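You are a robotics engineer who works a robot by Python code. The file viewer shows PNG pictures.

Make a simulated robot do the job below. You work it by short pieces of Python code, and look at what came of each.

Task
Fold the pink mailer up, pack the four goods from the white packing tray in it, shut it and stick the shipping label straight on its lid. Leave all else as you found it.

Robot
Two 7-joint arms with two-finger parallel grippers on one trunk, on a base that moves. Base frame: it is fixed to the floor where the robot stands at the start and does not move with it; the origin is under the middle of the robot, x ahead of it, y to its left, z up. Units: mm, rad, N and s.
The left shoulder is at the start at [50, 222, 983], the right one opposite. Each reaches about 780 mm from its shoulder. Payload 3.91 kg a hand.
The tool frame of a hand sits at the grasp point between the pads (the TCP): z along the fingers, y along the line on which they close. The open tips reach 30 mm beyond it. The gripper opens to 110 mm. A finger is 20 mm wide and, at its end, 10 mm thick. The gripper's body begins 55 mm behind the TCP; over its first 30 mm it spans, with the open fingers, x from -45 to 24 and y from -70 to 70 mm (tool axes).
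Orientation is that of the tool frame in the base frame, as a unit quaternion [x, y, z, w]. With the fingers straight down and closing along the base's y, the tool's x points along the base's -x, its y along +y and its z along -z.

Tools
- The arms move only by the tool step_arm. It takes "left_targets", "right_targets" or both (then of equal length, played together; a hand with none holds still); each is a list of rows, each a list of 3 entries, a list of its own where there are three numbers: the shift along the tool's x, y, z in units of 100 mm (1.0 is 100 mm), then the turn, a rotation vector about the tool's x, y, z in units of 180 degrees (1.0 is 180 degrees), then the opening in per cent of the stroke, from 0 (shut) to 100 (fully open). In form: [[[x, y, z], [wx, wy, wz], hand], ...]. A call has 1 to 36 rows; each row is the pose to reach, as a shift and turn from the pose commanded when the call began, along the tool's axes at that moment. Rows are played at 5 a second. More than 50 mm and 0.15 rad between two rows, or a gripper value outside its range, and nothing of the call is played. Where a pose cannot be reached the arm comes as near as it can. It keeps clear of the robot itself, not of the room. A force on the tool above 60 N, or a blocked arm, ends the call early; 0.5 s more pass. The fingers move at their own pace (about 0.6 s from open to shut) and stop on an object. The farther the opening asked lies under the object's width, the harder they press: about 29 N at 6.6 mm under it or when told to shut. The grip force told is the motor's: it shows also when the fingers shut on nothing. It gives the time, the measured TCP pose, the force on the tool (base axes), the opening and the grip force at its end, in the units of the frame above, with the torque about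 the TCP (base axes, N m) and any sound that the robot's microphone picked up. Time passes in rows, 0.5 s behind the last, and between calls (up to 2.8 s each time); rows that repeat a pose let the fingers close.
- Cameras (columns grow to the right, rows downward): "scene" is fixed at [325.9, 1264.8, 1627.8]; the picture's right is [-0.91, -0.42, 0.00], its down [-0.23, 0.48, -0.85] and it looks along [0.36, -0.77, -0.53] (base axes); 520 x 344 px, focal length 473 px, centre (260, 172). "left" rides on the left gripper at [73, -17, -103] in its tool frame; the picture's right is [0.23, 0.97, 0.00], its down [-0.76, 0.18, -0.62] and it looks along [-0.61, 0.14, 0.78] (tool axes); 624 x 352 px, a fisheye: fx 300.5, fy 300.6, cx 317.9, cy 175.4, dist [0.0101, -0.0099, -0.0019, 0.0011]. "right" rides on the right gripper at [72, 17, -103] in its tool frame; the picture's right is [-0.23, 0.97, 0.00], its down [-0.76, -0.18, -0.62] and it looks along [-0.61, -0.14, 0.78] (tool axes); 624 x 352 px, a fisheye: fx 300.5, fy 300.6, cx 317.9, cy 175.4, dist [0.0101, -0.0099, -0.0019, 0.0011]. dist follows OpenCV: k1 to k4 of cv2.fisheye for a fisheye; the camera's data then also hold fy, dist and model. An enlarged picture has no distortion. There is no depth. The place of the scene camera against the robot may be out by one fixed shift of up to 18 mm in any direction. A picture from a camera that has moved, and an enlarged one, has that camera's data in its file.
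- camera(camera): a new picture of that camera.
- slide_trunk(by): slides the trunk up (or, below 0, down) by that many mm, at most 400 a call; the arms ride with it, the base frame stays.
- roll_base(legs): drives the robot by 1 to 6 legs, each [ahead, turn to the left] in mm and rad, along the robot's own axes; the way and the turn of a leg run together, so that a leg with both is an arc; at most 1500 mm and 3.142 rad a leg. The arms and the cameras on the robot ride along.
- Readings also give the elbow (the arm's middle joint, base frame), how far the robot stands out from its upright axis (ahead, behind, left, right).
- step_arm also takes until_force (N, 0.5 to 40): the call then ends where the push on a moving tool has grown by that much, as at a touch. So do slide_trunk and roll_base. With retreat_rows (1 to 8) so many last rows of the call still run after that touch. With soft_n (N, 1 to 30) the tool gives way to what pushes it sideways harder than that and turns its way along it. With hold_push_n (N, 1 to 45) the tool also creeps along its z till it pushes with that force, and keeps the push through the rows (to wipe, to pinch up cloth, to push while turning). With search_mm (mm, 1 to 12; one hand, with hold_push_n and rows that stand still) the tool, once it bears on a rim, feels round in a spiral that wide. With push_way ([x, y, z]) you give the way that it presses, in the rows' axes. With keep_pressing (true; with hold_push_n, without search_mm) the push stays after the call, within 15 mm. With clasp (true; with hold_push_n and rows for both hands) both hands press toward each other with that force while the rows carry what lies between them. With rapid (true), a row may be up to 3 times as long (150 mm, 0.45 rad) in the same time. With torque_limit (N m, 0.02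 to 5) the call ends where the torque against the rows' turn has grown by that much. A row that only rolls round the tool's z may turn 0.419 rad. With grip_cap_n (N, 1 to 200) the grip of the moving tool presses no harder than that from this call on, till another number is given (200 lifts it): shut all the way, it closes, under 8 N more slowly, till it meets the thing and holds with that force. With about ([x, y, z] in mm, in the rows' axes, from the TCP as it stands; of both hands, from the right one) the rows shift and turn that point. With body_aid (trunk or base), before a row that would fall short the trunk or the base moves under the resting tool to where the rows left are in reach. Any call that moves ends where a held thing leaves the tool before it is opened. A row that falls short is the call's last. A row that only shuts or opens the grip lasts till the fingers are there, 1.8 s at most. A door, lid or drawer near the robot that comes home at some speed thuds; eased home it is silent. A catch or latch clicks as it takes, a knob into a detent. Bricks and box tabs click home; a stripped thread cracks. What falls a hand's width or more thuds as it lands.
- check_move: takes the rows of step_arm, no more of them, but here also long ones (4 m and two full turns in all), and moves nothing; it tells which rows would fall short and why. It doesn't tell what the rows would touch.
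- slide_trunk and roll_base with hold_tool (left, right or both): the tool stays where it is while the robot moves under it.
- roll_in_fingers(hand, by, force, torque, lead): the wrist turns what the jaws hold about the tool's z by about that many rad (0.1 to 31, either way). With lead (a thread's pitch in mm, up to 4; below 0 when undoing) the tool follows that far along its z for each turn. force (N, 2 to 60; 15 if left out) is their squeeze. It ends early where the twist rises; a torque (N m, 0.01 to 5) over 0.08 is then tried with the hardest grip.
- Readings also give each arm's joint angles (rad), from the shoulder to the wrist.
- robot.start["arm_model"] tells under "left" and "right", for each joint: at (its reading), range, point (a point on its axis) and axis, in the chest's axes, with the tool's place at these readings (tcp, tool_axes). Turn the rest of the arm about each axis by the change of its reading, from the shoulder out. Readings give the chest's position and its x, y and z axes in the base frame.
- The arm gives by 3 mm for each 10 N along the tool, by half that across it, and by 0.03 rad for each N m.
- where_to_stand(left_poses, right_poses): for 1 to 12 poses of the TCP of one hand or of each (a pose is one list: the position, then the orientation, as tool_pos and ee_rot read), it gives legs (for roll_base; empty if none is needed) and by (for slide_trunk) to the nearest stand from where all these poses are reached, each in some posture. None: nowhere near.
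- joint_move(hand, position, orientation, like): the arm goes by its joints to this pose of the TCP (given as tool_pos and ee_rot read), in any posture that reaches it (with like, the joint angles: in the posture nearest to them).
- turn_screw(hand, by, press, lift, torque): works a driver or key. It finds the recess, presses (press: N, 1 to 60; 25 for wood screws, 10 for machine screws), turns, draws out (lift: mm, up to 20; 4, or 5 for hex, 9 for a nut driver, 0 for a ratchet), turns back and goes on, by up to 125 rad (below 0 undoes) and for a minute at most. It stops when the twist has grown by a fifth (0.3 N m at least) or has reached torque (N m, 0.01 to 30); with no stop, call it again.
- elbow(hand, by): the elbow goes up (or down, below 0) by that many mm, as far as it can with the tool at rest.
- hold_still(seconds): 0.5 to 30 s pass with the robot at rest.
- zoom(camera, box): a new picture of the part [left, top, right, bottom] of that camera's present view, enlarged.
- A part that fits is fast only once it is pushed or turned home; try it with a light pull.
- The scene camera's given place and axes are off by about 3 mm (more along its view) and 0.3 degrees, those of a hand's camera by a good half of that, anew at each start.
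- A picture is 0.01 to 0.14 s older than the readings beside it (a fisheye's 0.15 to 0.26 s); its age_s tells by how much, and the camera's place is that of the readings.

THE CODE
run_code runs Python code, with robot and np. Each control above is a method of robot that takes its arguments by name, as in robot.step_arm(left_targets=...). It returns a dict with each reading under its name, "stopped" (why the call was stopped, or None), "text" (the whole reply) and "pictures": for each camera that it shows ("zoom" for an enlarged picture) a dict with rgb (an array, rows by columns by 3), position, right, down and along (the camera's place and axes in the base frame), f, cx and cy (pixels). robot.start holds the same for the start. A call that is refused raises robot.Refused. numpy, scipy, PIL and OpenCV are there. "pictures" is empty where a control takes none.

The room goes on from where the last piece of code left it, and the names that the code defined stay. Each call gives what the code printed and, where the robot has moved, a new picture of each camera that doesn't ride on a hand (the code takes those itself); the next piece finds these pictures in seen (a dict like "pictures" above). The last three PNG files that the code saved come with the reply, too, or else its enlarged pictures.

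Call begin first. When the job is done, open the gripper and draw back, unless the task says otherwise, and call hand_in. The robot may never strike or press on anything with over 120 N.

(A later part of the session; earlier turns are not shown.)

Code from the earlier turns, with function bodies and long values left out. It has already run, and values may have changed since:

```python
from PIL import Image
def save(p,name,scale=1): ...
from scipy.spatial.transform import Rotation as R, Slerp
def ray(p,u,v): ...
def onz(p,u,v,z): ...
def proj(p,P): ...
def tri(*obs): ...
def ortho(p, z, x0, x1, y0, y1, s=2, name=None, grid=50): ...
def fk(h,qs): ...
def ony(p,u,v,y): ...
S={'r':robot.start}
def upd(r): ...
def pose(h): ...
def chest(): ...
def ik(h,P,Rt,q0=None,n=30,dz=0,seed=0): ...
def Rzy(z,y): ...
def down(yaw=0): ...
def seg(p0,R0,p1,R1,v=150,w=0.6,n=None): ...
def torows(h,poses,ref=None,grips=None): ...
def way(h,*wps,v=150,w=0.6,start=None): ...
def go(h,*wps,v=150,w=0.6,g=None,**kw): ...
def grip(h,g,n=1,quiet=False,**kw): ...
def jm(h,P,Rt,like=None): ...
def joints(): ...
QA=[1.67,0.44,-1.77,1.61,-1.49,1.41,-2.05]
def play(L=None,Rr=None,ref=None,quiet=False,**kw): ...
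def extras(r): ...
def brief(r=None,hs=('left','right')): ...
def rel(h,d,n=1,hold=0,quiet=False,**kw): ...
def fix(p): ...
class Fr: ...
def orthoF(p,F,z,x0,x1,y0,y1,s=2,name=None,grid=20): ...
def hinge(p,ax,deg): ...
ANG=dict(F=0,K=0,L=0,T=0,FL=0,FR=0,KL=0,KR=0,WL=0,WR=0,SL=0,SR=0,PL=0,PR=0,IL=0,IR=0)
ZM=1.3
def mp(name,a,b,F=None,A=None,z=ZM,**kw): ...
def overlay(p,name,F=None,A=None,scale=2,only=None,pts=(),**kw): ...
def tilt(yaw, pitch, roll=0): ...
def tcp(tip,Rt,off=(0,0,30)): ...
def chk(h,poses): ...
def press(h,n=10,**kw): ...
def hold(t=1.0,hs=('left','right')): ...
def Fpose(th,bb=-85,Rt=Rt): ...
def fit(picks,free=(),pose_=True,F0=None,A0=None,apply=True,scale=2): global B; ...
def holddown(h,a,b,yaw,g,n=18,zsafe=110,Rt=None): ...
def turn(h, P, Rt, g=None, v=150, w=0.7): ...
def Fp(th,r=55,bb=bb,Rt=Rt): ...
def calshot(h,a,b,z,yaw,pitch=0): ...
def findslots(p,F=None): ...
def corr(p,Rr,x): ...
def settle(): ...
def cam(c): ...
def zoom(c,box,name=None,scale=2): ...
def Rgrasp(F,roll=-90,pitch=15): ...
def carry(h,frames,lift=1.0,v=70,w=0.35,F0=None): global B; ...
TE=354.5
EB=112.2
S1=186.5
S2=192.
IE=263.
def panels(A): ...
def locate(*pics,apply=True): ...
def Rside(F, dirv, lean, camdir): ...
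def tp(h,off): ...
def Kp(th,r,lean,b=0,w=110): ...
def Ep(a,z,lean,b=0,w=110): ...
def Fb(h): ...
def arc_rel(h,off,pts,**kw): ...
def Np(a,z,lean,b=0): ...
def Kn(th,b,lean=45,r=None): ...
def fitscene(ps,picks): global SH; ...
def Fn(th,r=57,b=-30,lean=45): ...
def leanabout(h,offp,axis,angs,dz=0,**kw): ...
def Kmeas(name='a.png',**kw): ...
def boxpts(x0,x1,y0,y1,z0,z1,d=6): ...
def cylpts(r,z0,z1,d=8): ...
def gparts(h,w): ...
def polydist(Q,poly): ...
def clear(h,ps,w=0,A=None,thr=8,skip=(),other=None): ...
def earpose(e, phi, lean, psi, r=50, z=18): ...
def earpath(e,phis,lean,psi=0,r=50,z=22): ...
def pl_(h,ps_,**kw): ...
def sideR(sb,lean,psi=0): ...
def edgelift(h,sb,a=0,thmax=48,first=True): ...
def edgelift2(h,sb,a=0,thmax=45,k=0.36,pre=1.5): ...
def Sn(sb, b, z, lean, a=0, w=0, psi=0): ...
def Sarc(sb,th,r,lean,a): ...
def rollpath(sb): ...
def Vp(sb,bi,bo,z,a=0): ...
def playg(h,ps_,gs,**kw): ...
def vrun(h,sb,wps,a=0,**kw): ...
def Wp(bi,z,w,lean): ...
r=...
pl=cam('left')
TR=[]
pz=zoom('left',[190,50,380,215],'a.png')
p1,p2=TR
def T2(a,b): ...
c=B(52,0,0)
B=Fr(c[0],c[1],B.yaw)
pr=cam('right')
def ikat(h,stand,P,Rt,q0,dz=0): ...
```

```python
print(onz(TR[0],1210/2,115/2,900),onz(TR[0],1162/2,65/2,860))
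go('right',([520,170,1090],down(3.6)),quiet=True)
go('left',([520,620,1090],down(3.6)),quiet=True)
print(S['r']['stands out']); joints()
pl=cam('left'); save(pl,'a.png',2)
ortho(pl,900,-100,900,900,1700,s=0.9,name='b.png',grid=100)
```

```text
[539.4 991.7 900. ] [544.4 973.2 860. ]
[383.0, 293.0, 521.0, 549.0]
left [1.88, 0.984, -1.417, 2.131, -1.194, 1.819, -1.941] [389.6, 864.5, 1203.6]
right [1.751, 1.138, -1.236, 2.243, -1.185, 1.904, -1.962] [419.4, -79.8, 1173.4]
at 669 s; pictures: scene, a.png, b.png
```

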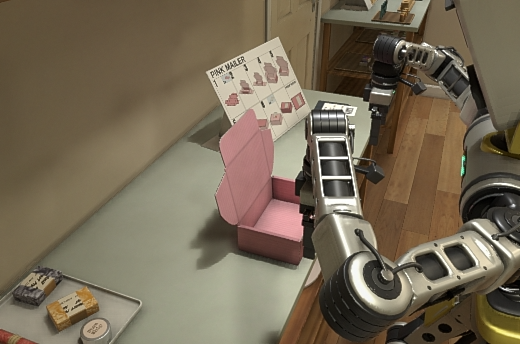

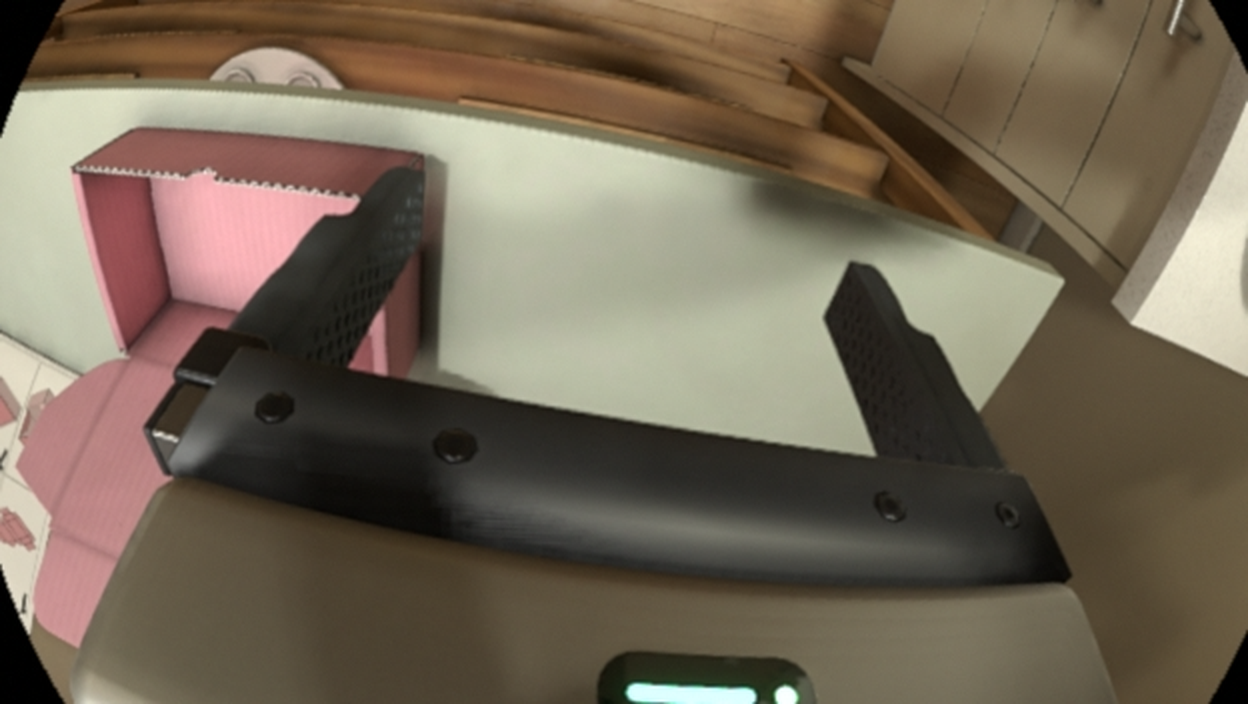

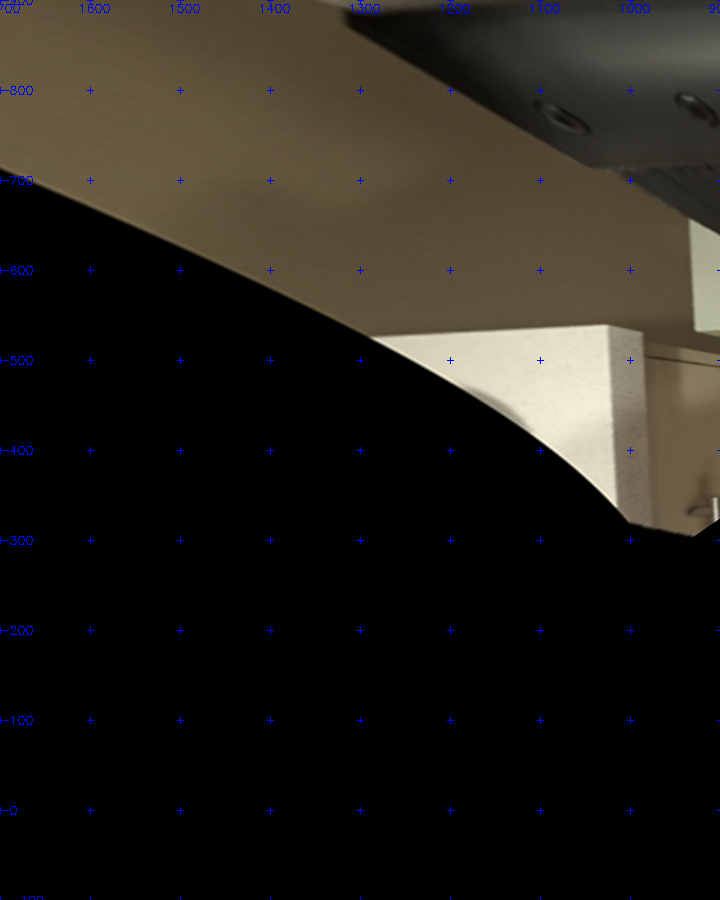

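```python
print(tri((TR[0],1210/2,115/2),(pl,1113/2,300/2)))
go('left',([480,720,1120],tilt(100,20)),quiet=True)
p3=cam('left'); Image.fromarray(p3['rgb'][::-1,::-1]).resize((1248,704)).save('a.png')
ortho(p3,900,-300,700,850,1750,s=0.9,name='b.png',grid=100)
print(robot.where_to_stand(left_poses=[[1080,820,900]+tilt(6,15).as_quat().tolist(),B(0,0,33).tolist()+down(B.yaw).as_quat().tolist()])['text'])
```

```text
(array([ 533.6, 1010.5,  884.3]), [0.34876982207029855, 0.3487698220703026])
legs: None
by: None
at 673 s; pictures: scene, a.png, b.png
```

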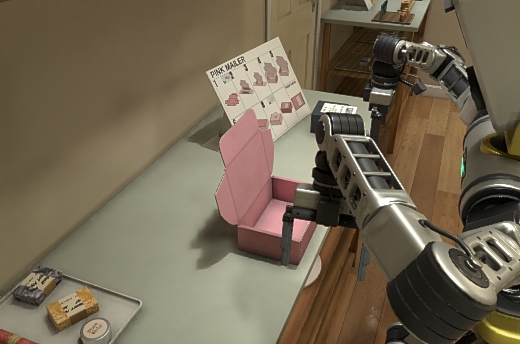

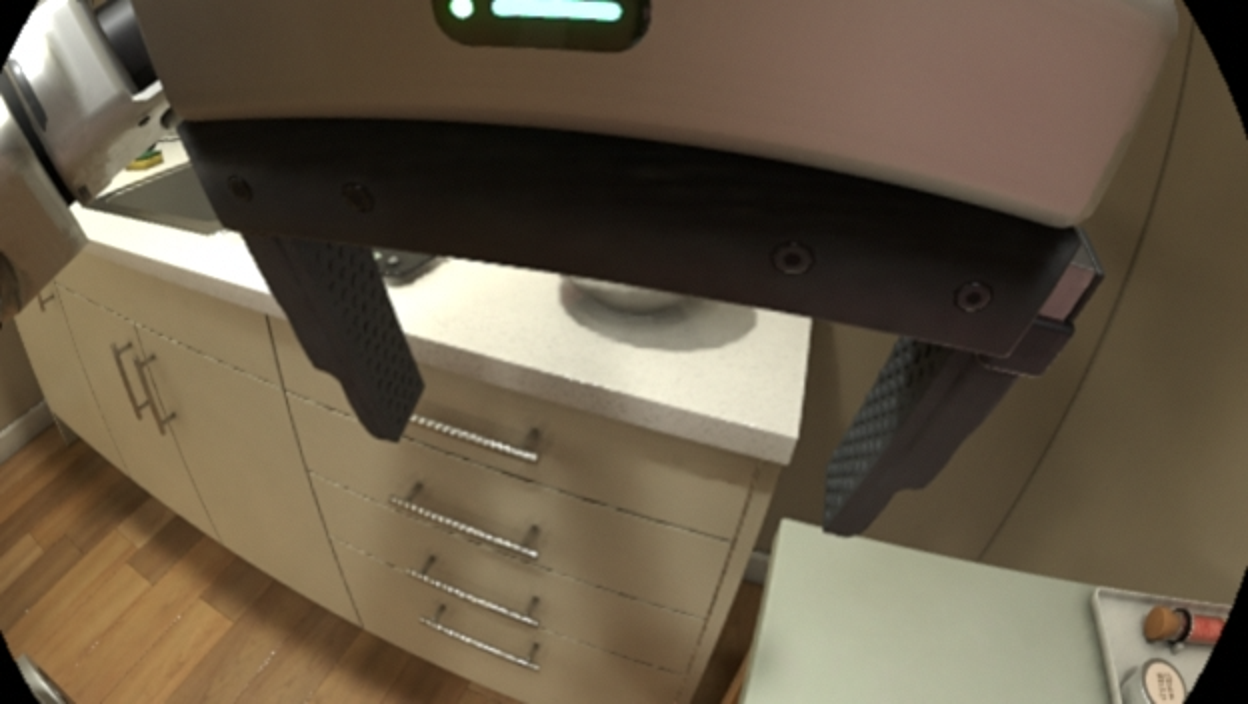

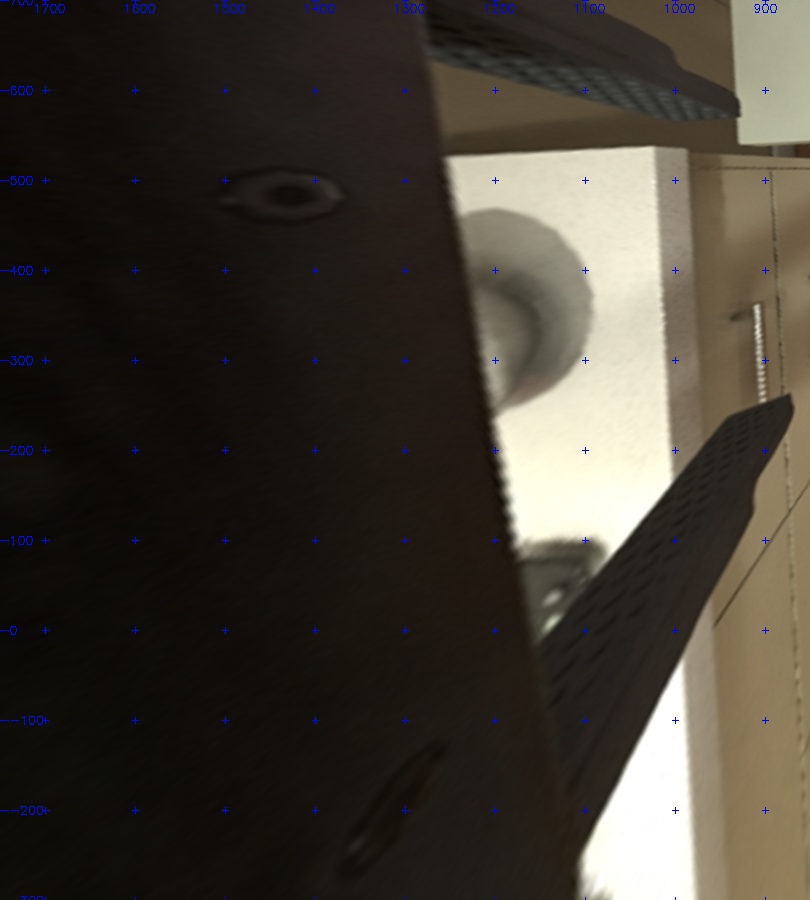

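```python
go('right',([500,120,1120],down(3.6)),quiet=True)
go('left',([600,450,1150],down(30)),quiet=True); joints(); print(S['r']['stands out'])
def drive(legs):
    r=upd(robot.roll_base(legs=legs)); extras(r); print(r['robot x, y, heading'],r['stands out'],r['chest position']); return r
r=drive([[-130,0]])
x,y,hd=r['robot x, y, heading']; tx,ty=268,598; h1=np.arctan2(ty-y,tx-x)
if not r['stopped']: r=drive([[0,h1-hd],[float(np.hypot(tx-x,ty-y)),0]])
if not r['stopped']: r=drive([[0,np.radians(-45)-r['robot x, y, heading'][2]]])
brief(); joints()
```

```text
left [2.143, 0.302, -1.653, 1.524, -1.025, 1.684, -1.452] [471.9, 702.5, 1298.9]
right [1.848, 1.3, -1.189, 2.229, -1.077, 2.019, -2.075] [375.0, -101.2, 1178.5]
[453.0, 293.0, 352.0, 570.0]
[73.8, 384.0, 0.067] [452.0, 293.0, 352.0, 570.0] [71.1, 383.4, 1142.7]
[264.7, 598.2, 0.844] [452.0, 293.0, 352.0, 570.0] [264.8, 600.7, 1143.0]
[268.2, 598.1, -0.819] [452.0, 293.0, 352.0, 570.0] [265.2, 601.0, 1143.0]
t=687
 l p=[ 563.   325.2 1151.8] z=[-0.01, -0.0, -1.0] y=[0.35, 0.94, -0.01] F=[ 0.5 -0.8 -0.2] T=[-0.03, 0.02, 0.01] w=110.1 g=0
 r p=[ 247.3  196.5 1120.5] z=[0.0, 0.0, -1.0] y=[0.73, 0.68, 0.0] F=[0.1 0.3 0.4] T=[0.01, -0.02, -0.02] w=110.1 g=0
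left [2.143, 0.305, -1.651, 1.529, -1.026, 1.682, -1.447] [678.2, 586.9, 1298.6]
right [1.847, 1.3, -1.187, 2.227, -1.077, 2.019, -2.077] [-4.9, 152.4, 1178.5]
at 687 s; pictures: scene
```

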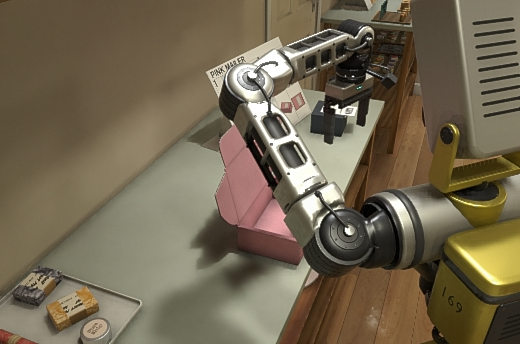

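```python
import inspect
print(B.__dict__, ANG)
p=cam('left'); save(p,'l.png',2)
overlay(p,'ov.png')
ps=cam('scene'); save(ps,'s.png',2)
brief()
```

```text
{'o': array([673.5, 395.5, 860.5]), 'yaw': np.float64(3.7446905547049685), 'R': Rotation.from_matrix(array([[ 1. , -0.1,  0. ],
                            [ 0.1,  1. ,  0. ],
                            [ 0. ,  0. ,  1. ]]))} {'F': np.float64(87.54376745454431), 'K': np.float64(85.08738057660032), 'L': np.float64(-7.161809886846629), 'T': np.float64(1.8364180236430978), 'FL': 90, 'FR': 90, 'KL': 90, 'KR': 90, 'WL': 0, 'WR': 0, 'SL': 87, 'SR': 89, 'PL': 90, 'PR': 90, 'IL': 90, 'IR': 90}
t=688
 l p=[ 563.   325.1 1151.9] z=[-0.01, -0.0, -1.0] y=[0.35, 0.94, -0.01] F=[-0.2  0.4  0. ] T=[0.02, -0.01, -0.01] w=110.1 g=0
 r p=[ 247.2  196.4 1120.5] z=[0.0, 0.0, -1.0] y=[0.73, 0.68, 0.0] F=[-0.2  0.5  0.5] T=[-0.02, -0.02, 0.01] w=110.1 g=0
at 688 s; pictures: scene, l.png, ov.png, s.png
```

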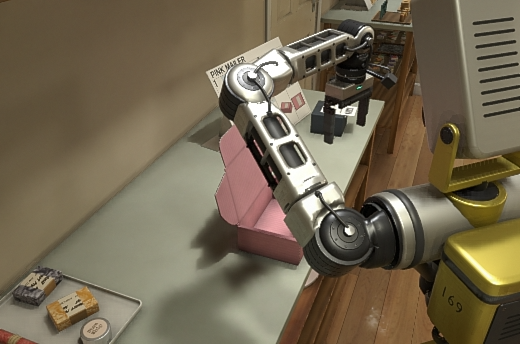

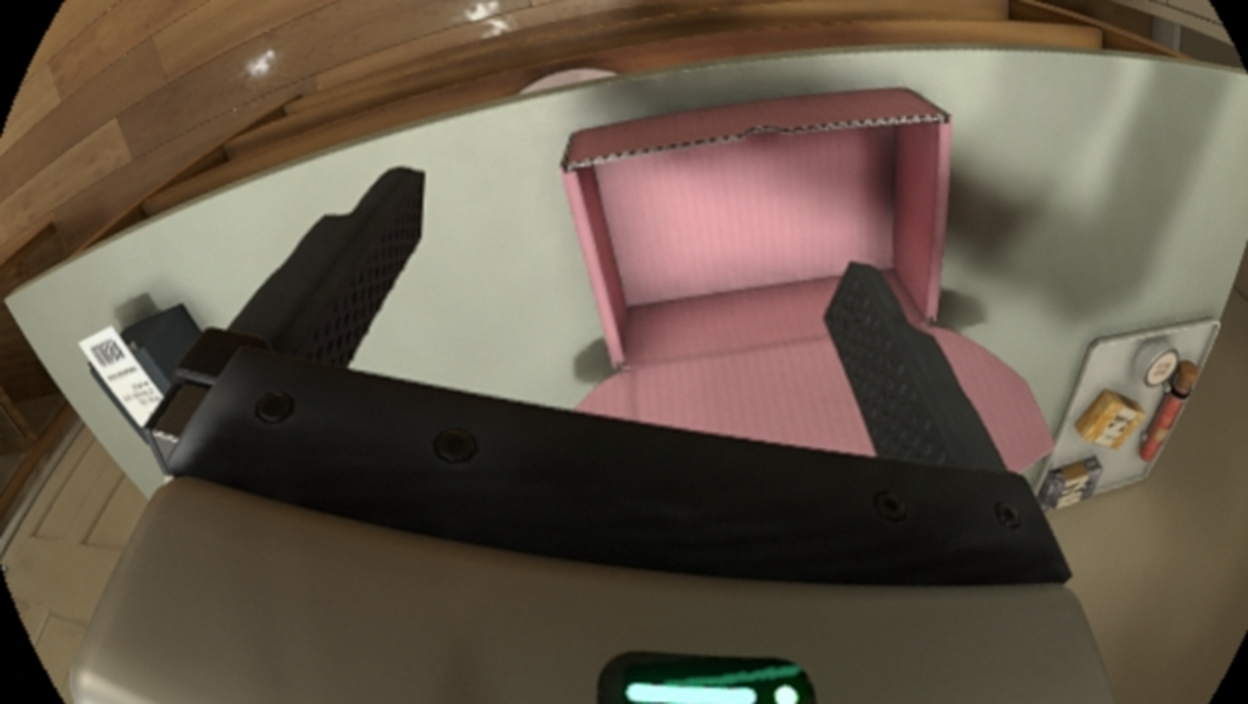

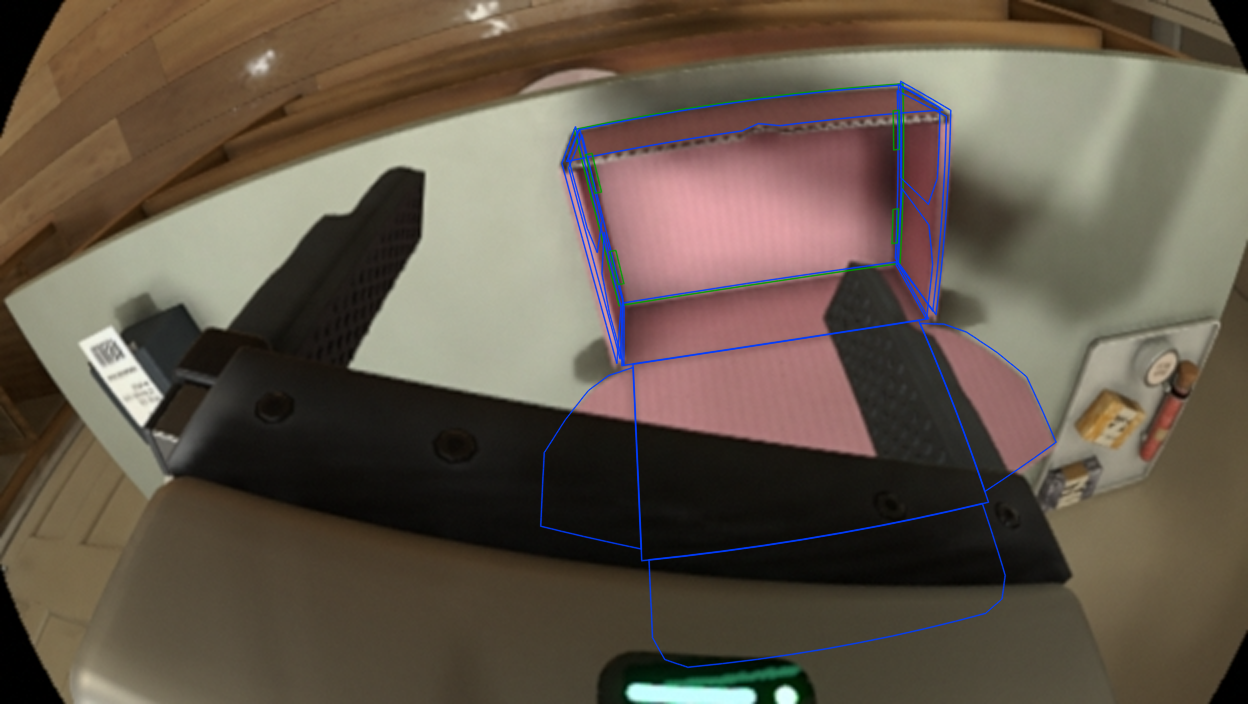

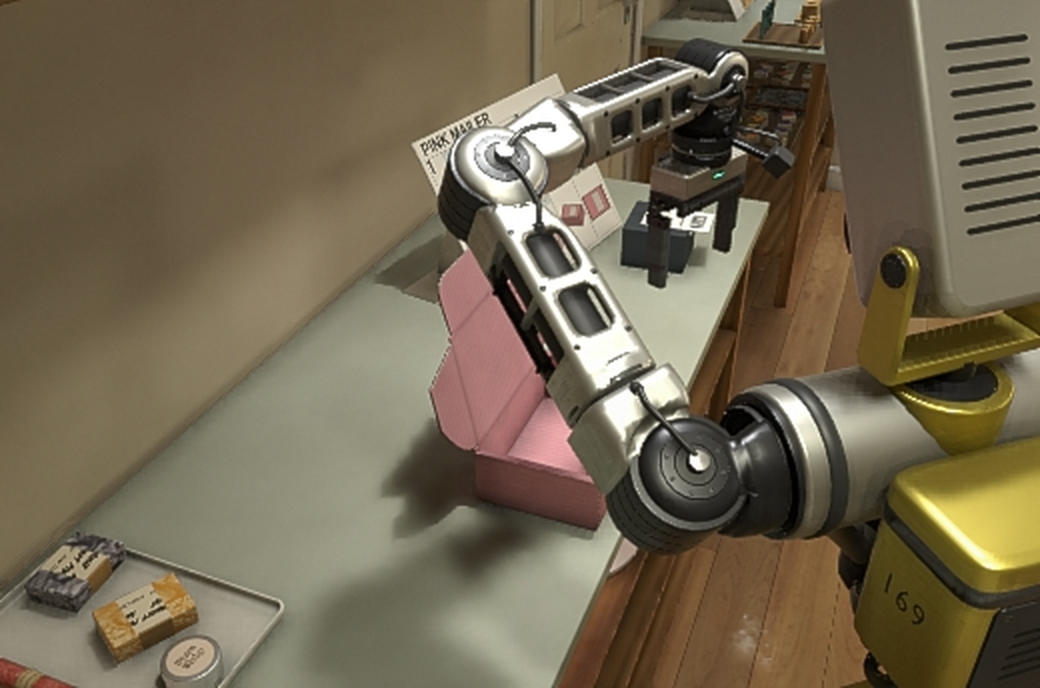

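```python
pz=zoom('left',[265,30,495,195],'z.png')
print(pz['rgb'].shape)
overlay(pz,'ov.png',scale=2)
```

```text
(624, 624, 3)
at 688 s; pictures: z.png, ov.png
```

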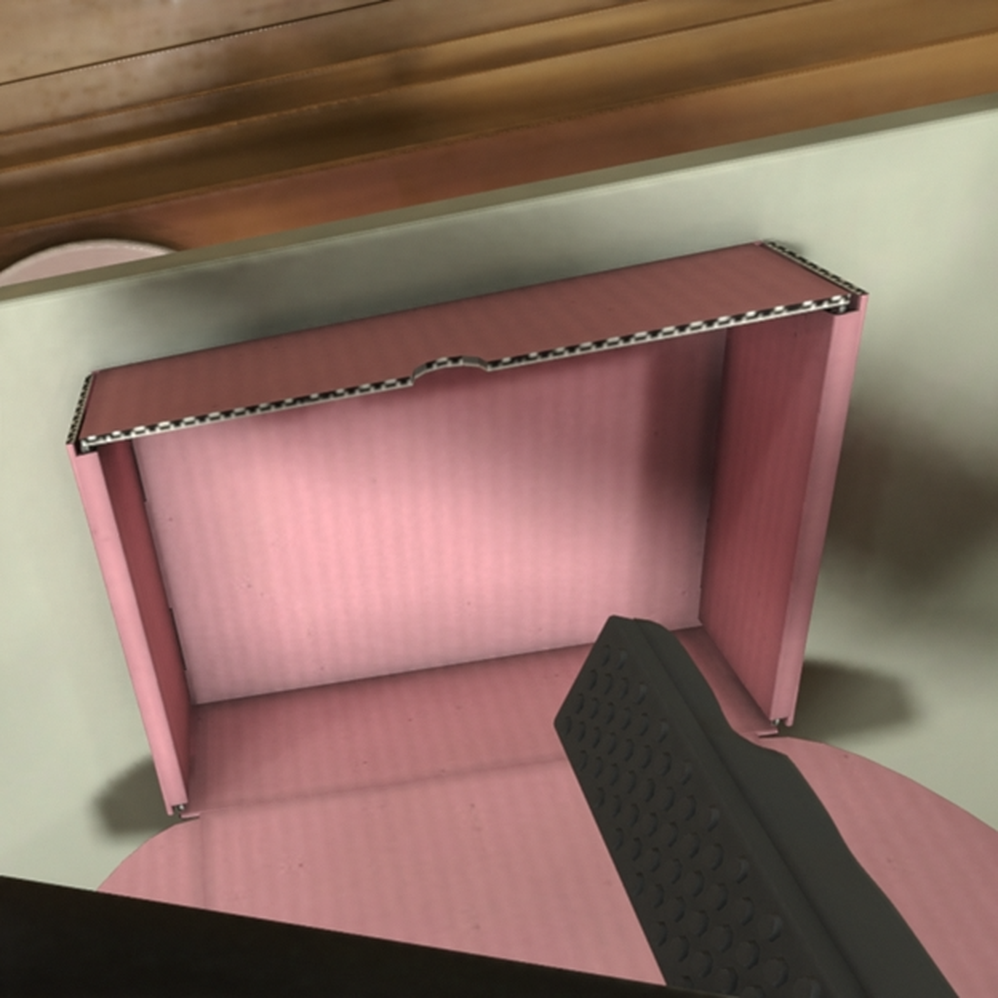

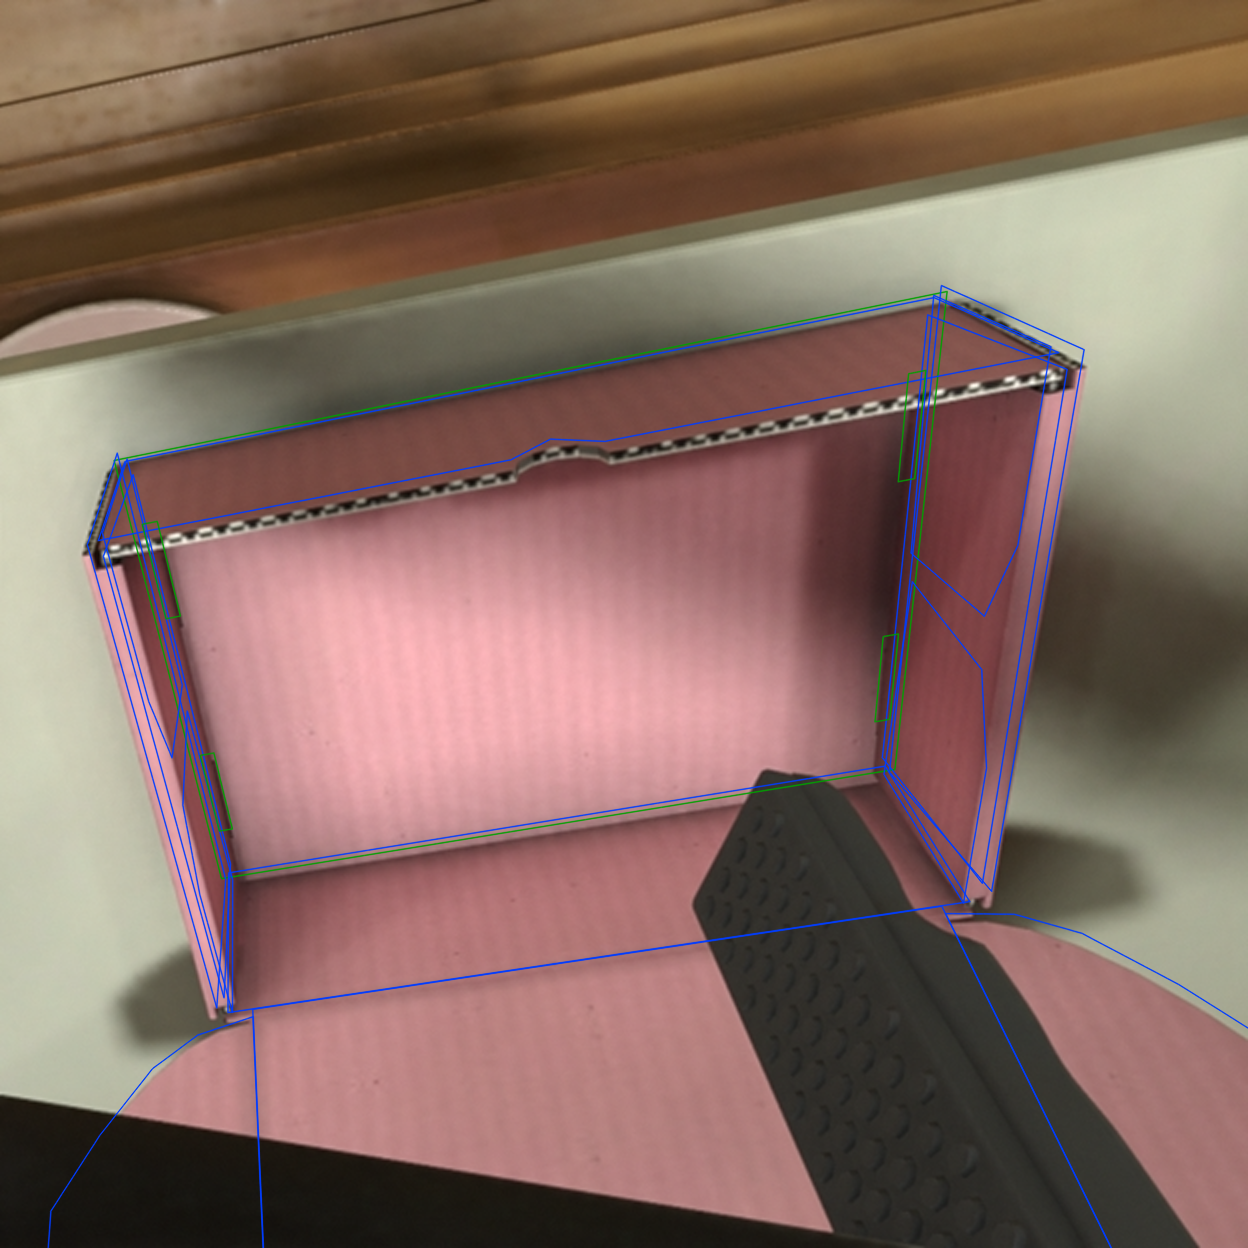

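```python
fit([(pz,(85,555),'SR',-75.3,-S1),(pz,(213,1018),'SR',75.3,-S1),(pz,(1084,367),'SL',-75.3,S1),(pz,(990,906),'SL',75.3,S1),
     (pz,(516,477),'F',-145,-11),(pz,(612,459),'F',-145,11)],free=('F','SL','SR'))
print(S1,S2,IE,EB,ZM)
overlay(pz,'ov.png',scale=2)
P1=np.array([900,800,1100.])
chk('left',[(np.array([640,560,1190.]),down(20)),(np.array([760,760,1160.]),down(45)),(P1,down(45))])
```

```text
Fr(677.2,396.5,3.42) {'F': np.float64(89.0), 'SL': np.float64(88.2), 'SR': np.float64(88.0)} res [0.6 0.6 0.5 0.8 0.3 0.3]
186.5 192.0 263.0 112.2 1.3
left hand would fall short: row 2, 3 (row 2: joint 1, 6 at its end (1 is at the shoulder); short by 151.0 mm and 0.279 rad; another posture of the arm reaches the last pose; with body_aid the robot looks for a place from which the rows are in reach)
at 688 s; pictures: scene, ov.png
```

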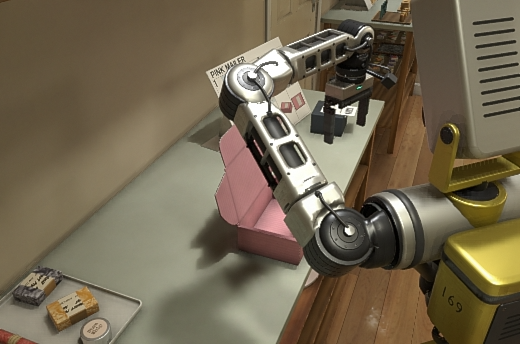

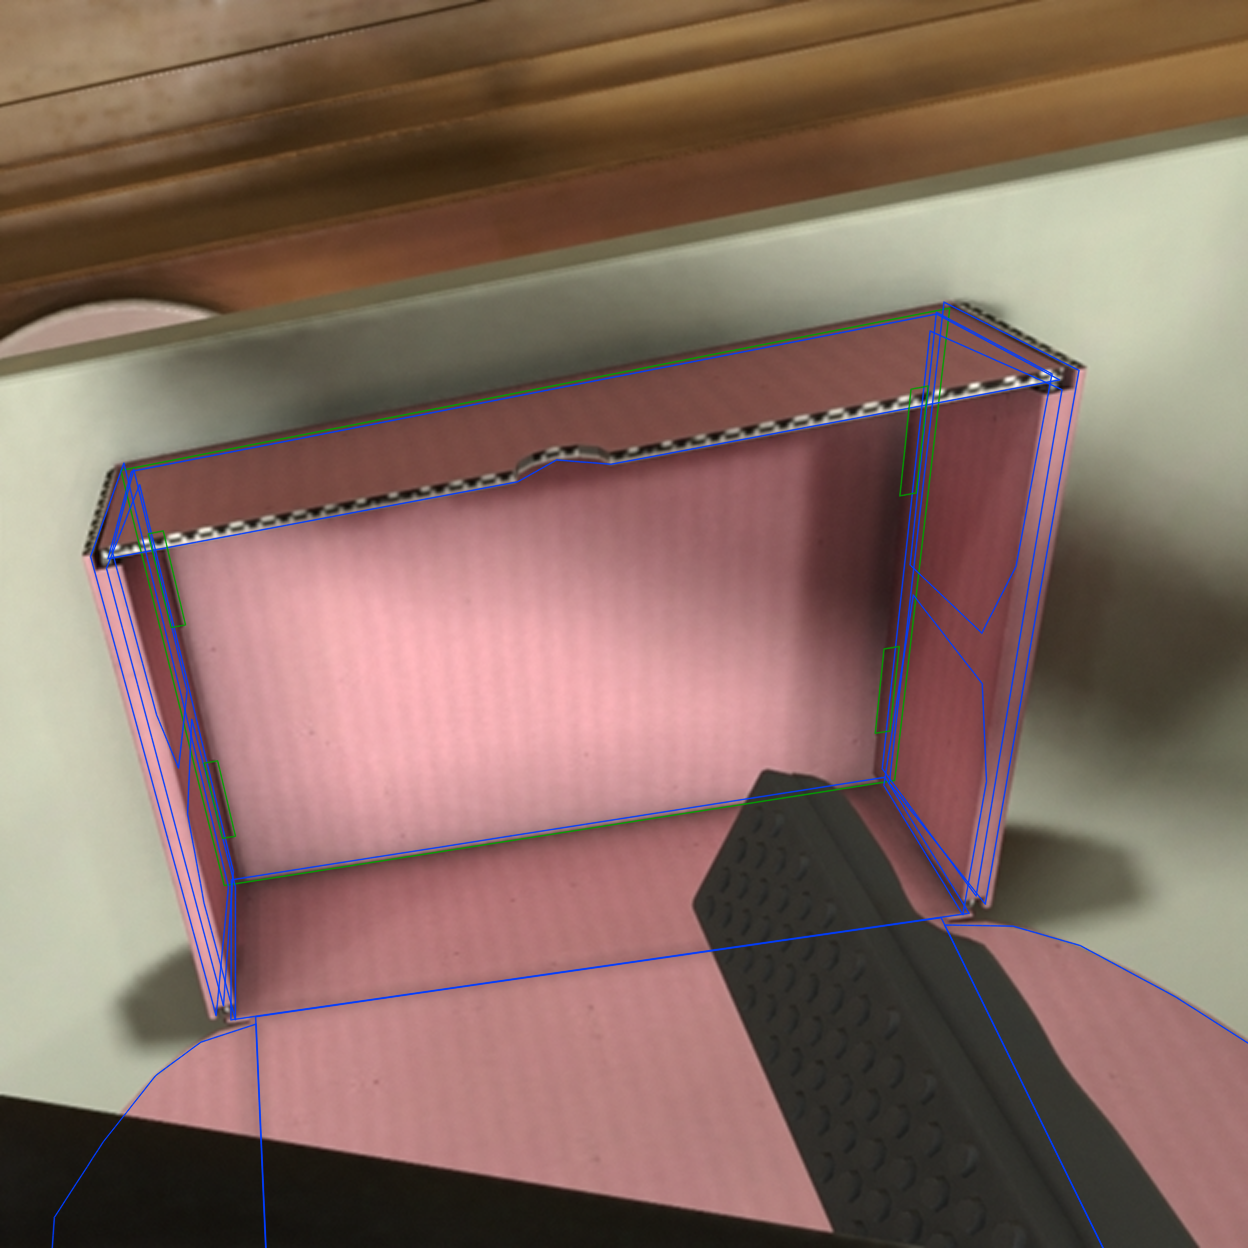

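```python
print([j['range'] for j in robot.start['arm_model']['left']['joints']] if 'joints' in robot.start['arm_model']['left'] else robot.start['arm_model']['left'])
print(mp('T',TE,0), mp('WL',261,166))
path=[(np.array([640,370,1185.]),down(0)),(np.array([760,480,1185.]),down(15)),(np.array([850,620,1170.]),down(30)),(np.array([890,780,1100.]),down(45))]
chk('left',path)
```

```text
{'at': [-0.48625, 2.55987, 0.84107, 1.028, 2.30506, -2.0094, 0.2796], 'range': [[-1.15192, 2.96706], [-0.40143, 2.56563], [-2.56563, 2.56563], [0.03491, 2.51327], [-2.86234, 2.86234], [-2.00713, 2.00713], [-3.00197, 3.00197]], 'point': [[50.0, 157.8, 0.0], [50.0, 222.2, 0.0], [84.9, 271.3, 66.0], [181.8, 373.3, 220.8], [260.6, 366.2, 272.1], [431.0, 317.3, 355.3], [431.1, 317.3, 300.3]], 'axis': [[0.0, -1.0, 0.0], [0.8841, 0.0, -0.4673], [-0.3904, -0.5495, -0.7387], [0.4878, 0.5571, -0.6721], [-0.8702, 0.2494, -0.4249], [-0.2755, -0.9613, 0.0002], [-0.0002, 0.0002, 1.0]], 'slides': [False, False, False, False, False, False, False], 'tcp': [431.1, 317.3, 165.3], 'tool_axes': [[-1.0, -0.0004, -0.0002], [-0.0004, 1.0, -0.0002], [0.0002, -0.0002, -1.0]]}
[ 798.7  403.8 1138. ] [ 771.3  568.5 1046.2]
left hand would fall short: row 4 (row 4: joint 1, 6 at its end (1 is at the shoulder); short by 77.0 mm and 0.122 rad; another posture of the arm reaches the last pose; with body_aid the robot looks for a place from which the rows are in reach)
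at 688 s; pictures: scene
```

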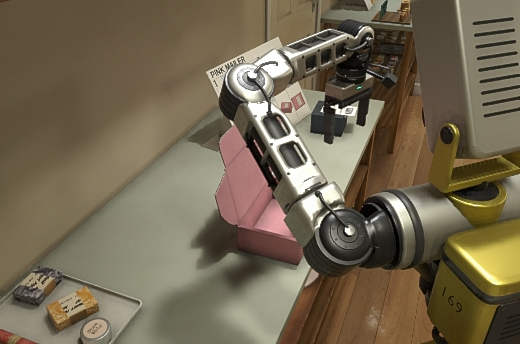

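```python
print(QA)
q=np.array(S['r']['left_joint angles'])
def trace(h,path,q=None,step=60,pr=True):
    q=np.array(S['r'][h+'_joint angles']) if q is None else q
    p0,R0=pose(h)
    for P,Rt in path:
        n=max(1,int(np.linalg.norm(P-p0)/step)+1, int((R0.inv()*Rt).magnitude()/0.3)+1)
        for pp,rr in seg(p0,R0,P,Rt,n=n):
            o=ik(h,pp,rr,q0=q)[0]; q=o[1]
        if pr: print(np.round(P),'margin',round(o[0],2),'err',round(o[3],2),q.round(2),o[2].round())
        p0,R0=P,Rt
    return q
trace('left',path)
print()
path2=[(np.array([600,400,1100.]),down(0)),(np.array([660,560,1050.]),down(15)),(np.array([720,660,1030.]),down(30)),(np.array([850,740,1030.]),down(45)),(np.array([900,800,1030.]),down(45))]
trace('left',path2); chk('left',path2)
for o in ik('left',[900,800,1030],down(45)): print(round(o[0],2),o[1].round(2),o[2].round())
```

```text
[1.67, 0.44, -1.77, 1.61, -1.49, 1.41, -2.05]
[ 640.  370. 1185.] margin 0.29 err 0.0 [ 2.3  0.5 -1.8  1.5 -0.9  1.7 -1.3] [ 691.  649. 1321.]
[ 760.  480. 1185.] margin 0.15 err 0.0 [ 2.4  0.9 -1.9  1.6 -1.1  1.9 -1.4] [ 722.  751. 1284.]
[ 850.  620. 1170.] margin 0.0 err 0.0 [ 2.5  1.2 -2.   1.5 -1.3  2.  -1.5] [ 716.  842. 1233.]
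[ 890.  780. 1100.] margin 0.0 err 2.8 [ 3.   1.5 -2.6  1.4 -1.6  2.  -1.7] [ 693.  903. 1172.]

[ 600.  400. 1100.] margin 0.44 err 0.0 [ 2.1  0.6 -1.8  1.9 -1.1  1.6 -1.1] [ 720.  662. 1281.]
[ 660.  560. 1050.] margin 0.19 err 0.0 [ 2.   1.3 -1.6  2.3 -1.2  1.7 -1. ] [ 731.  835. 1188.]
[ 720.  660. 1030.] margin 0.21 err 0.0 [ 0.6  1.9 -0.4  2.3 -1.2  1.5 -1.3] [ 639.  936. 1238.]
[ 850.  740. 1030.] margin 0.51 err 0.0 [ 0.4  2.  -0.6  1.8 -1.2  1.4 -1.6] [ 634.  925. 1268.]
[ 900.  800. 1030.] margin 0.53 err 0.0 [ 0.3  2.  -0.6  1.5 -1.1  1.4 -1.9] [ 642.  921. 1265.]
every row is in reach
0.66 [ 2.1  0.3  1.7  1.5 -2.1 -1.3 -0.1] [ 700.  601. 1281.]
0.55 [ 0.5  2.  -0.6  1.5  1.9 -1.5  1.3] [ 643.  930. 1245.]
0.53 [ 0.3  2.  -0.6  1.5 -1.1  1.4 -1.9] [ 642.  921. 1265.]
0.28 [ 1.1  1.8 -0.9  1.5 -1.5  1.7 -1.8] [ 654.  943. 1173.]
0.24 [ 2.6  0.4  2.1  1.5  0.3  1.  -2.8] [ 666.  705. 1360.]
0.04 [ 2.9  0.7  2.4  1.5  2.8 -1.   0.8] [ 647.  805. 1359.]
0.02 [-0.6  1.4  1.1  1.5 -1.8  2.  -1.8] [ 668.  929. 1107.]
0.01 [-0.6  1.4  1.   1.5  1.4 -2.   1.4] [ 668.  928. 1105.]
0.01 [1.9 0.2 1.6 1.5 1.3 1.5 3. ] [ 713.  580. 1225.]
at 688 s; pictures: scene
```

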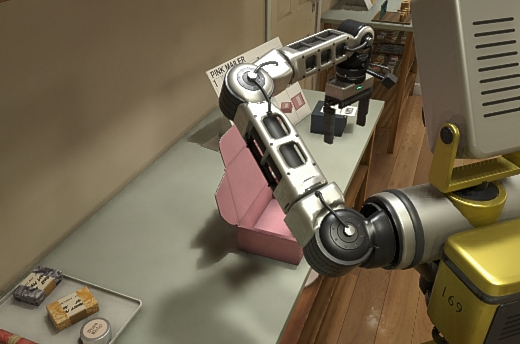

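```python
path2=[(np.array([600,400,1100.]),down(0)),(np.array([655,570,1050.]),down(15)),(np.array([715,680,1030.]),down(30)),(np.array([850,760,1030.]),down(45)),(np.array([900,800,1030.]),down(45))]
for w_ in way('left',*path2): 
    c=clear('left',w_,110,thr=25)
    if c: print(w_[0].round(),c)
chk('left',path2)
go('left',*path2[:2],v=150); joints()
p=cam('left'); save(p,'l.png',2)
```

```text
every row is in reach
t=690
 l p=[ 656.4  571.9 1052.8] z=[0.0, -0.0, -1.0] y=[-0.26, 0.97, -0.0] F=[-0.4 -0.8  0.6] T=[0.0, -0.01, -0.01] w=110.1 g=0
 r p=[ 247.1  196.4 1120.5] z=[0.0, 0.0, -1.0] y=[0.73, 0.68, 0.0] F=[ 0.6 -0.9  0.1] T=[-0.03, 0.01, -0.01] w=110.1 g=0
left [2.215, 1.297, -1.845, 2.354, -1.208, 1.696, -1.004] [723.8, 848.8, 1196.4]
right [1.847, 1.302, -1.187, 2.229, -1.077, 2.019, -2.077] [-4.9, 152.4, 1178.5]
at 691 s; pictures: scene, l.png
```

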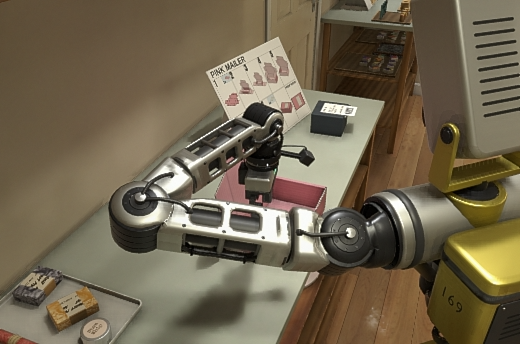

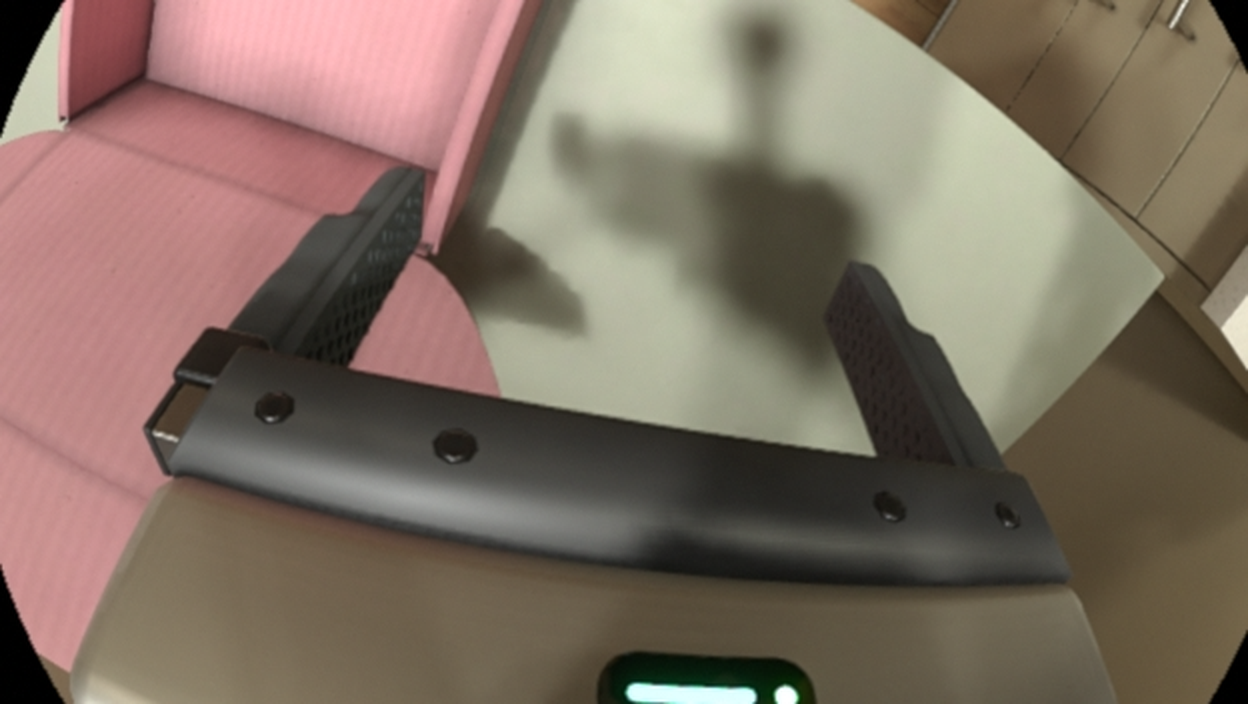

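```python
chk('left',path2[2:])
go('left',*path2[2:],v=100); joints()
pA=cam('left'); save(pA,'l.png',2)
ortho(pA,885,820,1150,730,1010,s=3,name='o.png')
```

```text
every row is in reach
t=695
 l p=[ 898.4  796.8 1025.8] z=[-0.01, 0.0, -1.0] y=[-0.7, 0.71, 0.01] F=[ 0.6  0.8 -0.3] T=[0.01, 0.03, -0.01] w=110.1 g=0
 r p=[ 247.2  196.5 1120.5] z=[0.0, 0.0, -1.0] y=[0.73, 0.68, 0.0] F=[-0.6  0.6 -0.5] T=[0.0, 0.01, 0.01] w=110.1 g=0
left [1.981, 1.731, -1.674, 1.527, -1.648, 1.874, -1.758] [662.7, 936.5, 1133.1]
right [1.864, 1.307, -1.213, 2.232, -1.08, 2.009, -2.082] [-7.9, 152.9, 1178.1]
at 695 s; pictures: scene, l.png, o.png
```

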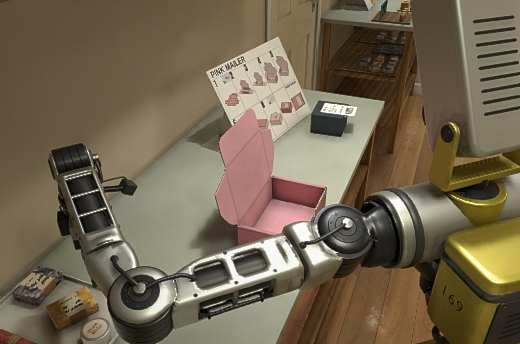

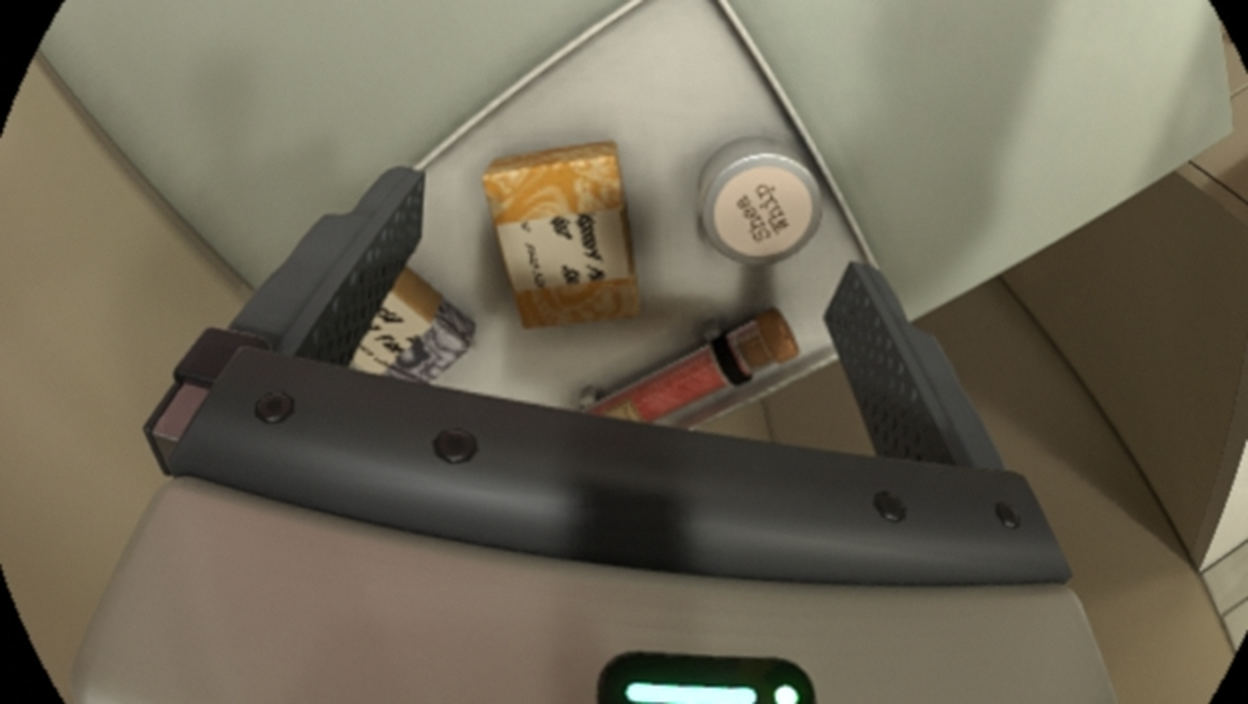

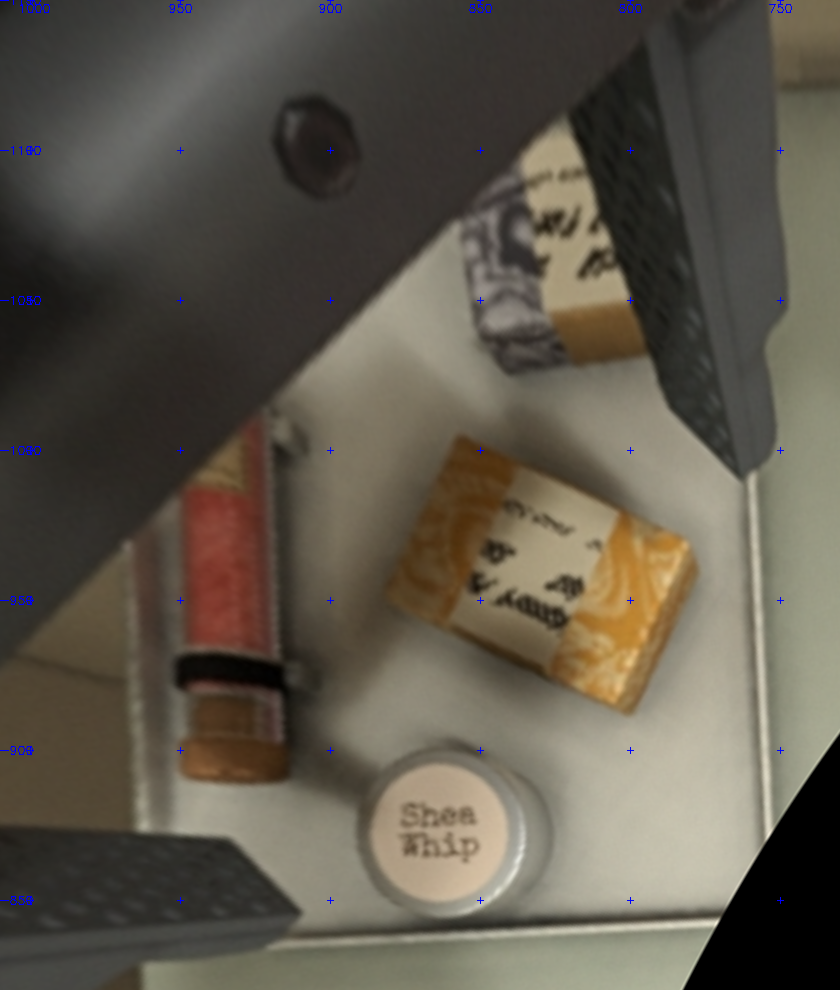

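```python
r=upd(robot.elbow(hand='left',by=90)); print(r['text'][:300]); joints()
pth=[(np.array([1000,880,1030.]),down(20))]
chk('left',pth); trace('left',pth)
```

```text
time_s: 697.7
left_tool_pos: [898.1, 796.5, 1025.9]
left_ee_rot: [-0.379, 0.925, 0.001, -0.002]
left_contact_force: [0.3, 0.0, -0.7]
left_wrist_torque: [-0.01, 0.0, 0.01]
left_grip_width: 110.1
left_gripper_force: 0.1
left_joint angles: [1.981, 1.733, -1.674, 1.531, -1.649, 1.873, -1.756]
left_elbow
left [1.981, 1.733, -1.674, 1.531, -1.649, 1.873, -1.756] [662.7, 936.5, 1133.1]
right [1.864, 1.307, -1.213, 2.232, -1.08, 2.009, -2.082] [-7.9, 152.9, 1178.1]
every row is in reach
[1000.  880. 1030.] margin 0.21 err 0.0 [-0.5  1.9  0.1  0.7 -1.1  1.5 -2.8] [ 712.  863. 1219.]
at 698 s; pictures: scene
```

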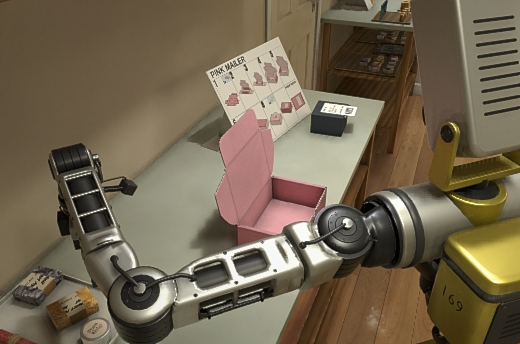

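```python
print(r['text'][-400:])
go('left',(np.array([985,870,1020.]),down(25)),v=100); joints()
pB=cam('left'); save(pB,'l.png',2)
ortho(pB,885,820,1150,730,1010,s=3,name='o.png')
```

```text
ight_grip_width: 110.1
right_gripper_force: 0.0
right_joint angles: [1.864, 1.307, -1.213, 2.232, -1.08, 2.009, -2.082]
right_elbow: [-7.9, 152.9, 1178.1]
trunk travel left (down, up): [-385.0, 97.0]
robot x, y, heading: [268.2, 598.1, -0.819]
stands out: [360.0, 293.0, 642.0, 570.0]
chest position: [266.1, 601.9, 1144.9]
chest axes: [[0.6837, -0.7297, 0.0], [0.7297, 0.6837, 0.0], [0.0, 0.0, 1.0]]
t=700
 l p=[ 986.2  872.5 1019.9] z=[-0.0, -0.0, -1.0] y=[-0.43, 0.9, 0.0] F=[ 0.1 -0.6 -0.1] T=[-0.01, 0.02, 0.02] w=110.1 g=0
 r p=[ 247.1  196.4 1120.5] z=[0.0, 0.0, -1.0] y=[0.73, 0.68, 0.0] F=[ 0.2  0.4 -0.2] T=[0.03, 0.0, 0.01] w=110.1 g=0
left [1.894, 1.508, -1.648, 0.84, -1.721, 1.768, -2.564] [700.2, 890.2, 1152.2]
right [1.864, 1.307, -1.213, 2.232, -1.08, 2.009, -2.082] [-7.9, 152.9, 1178.1]
at 700 s; pictures: scene, l.png, o.png
```

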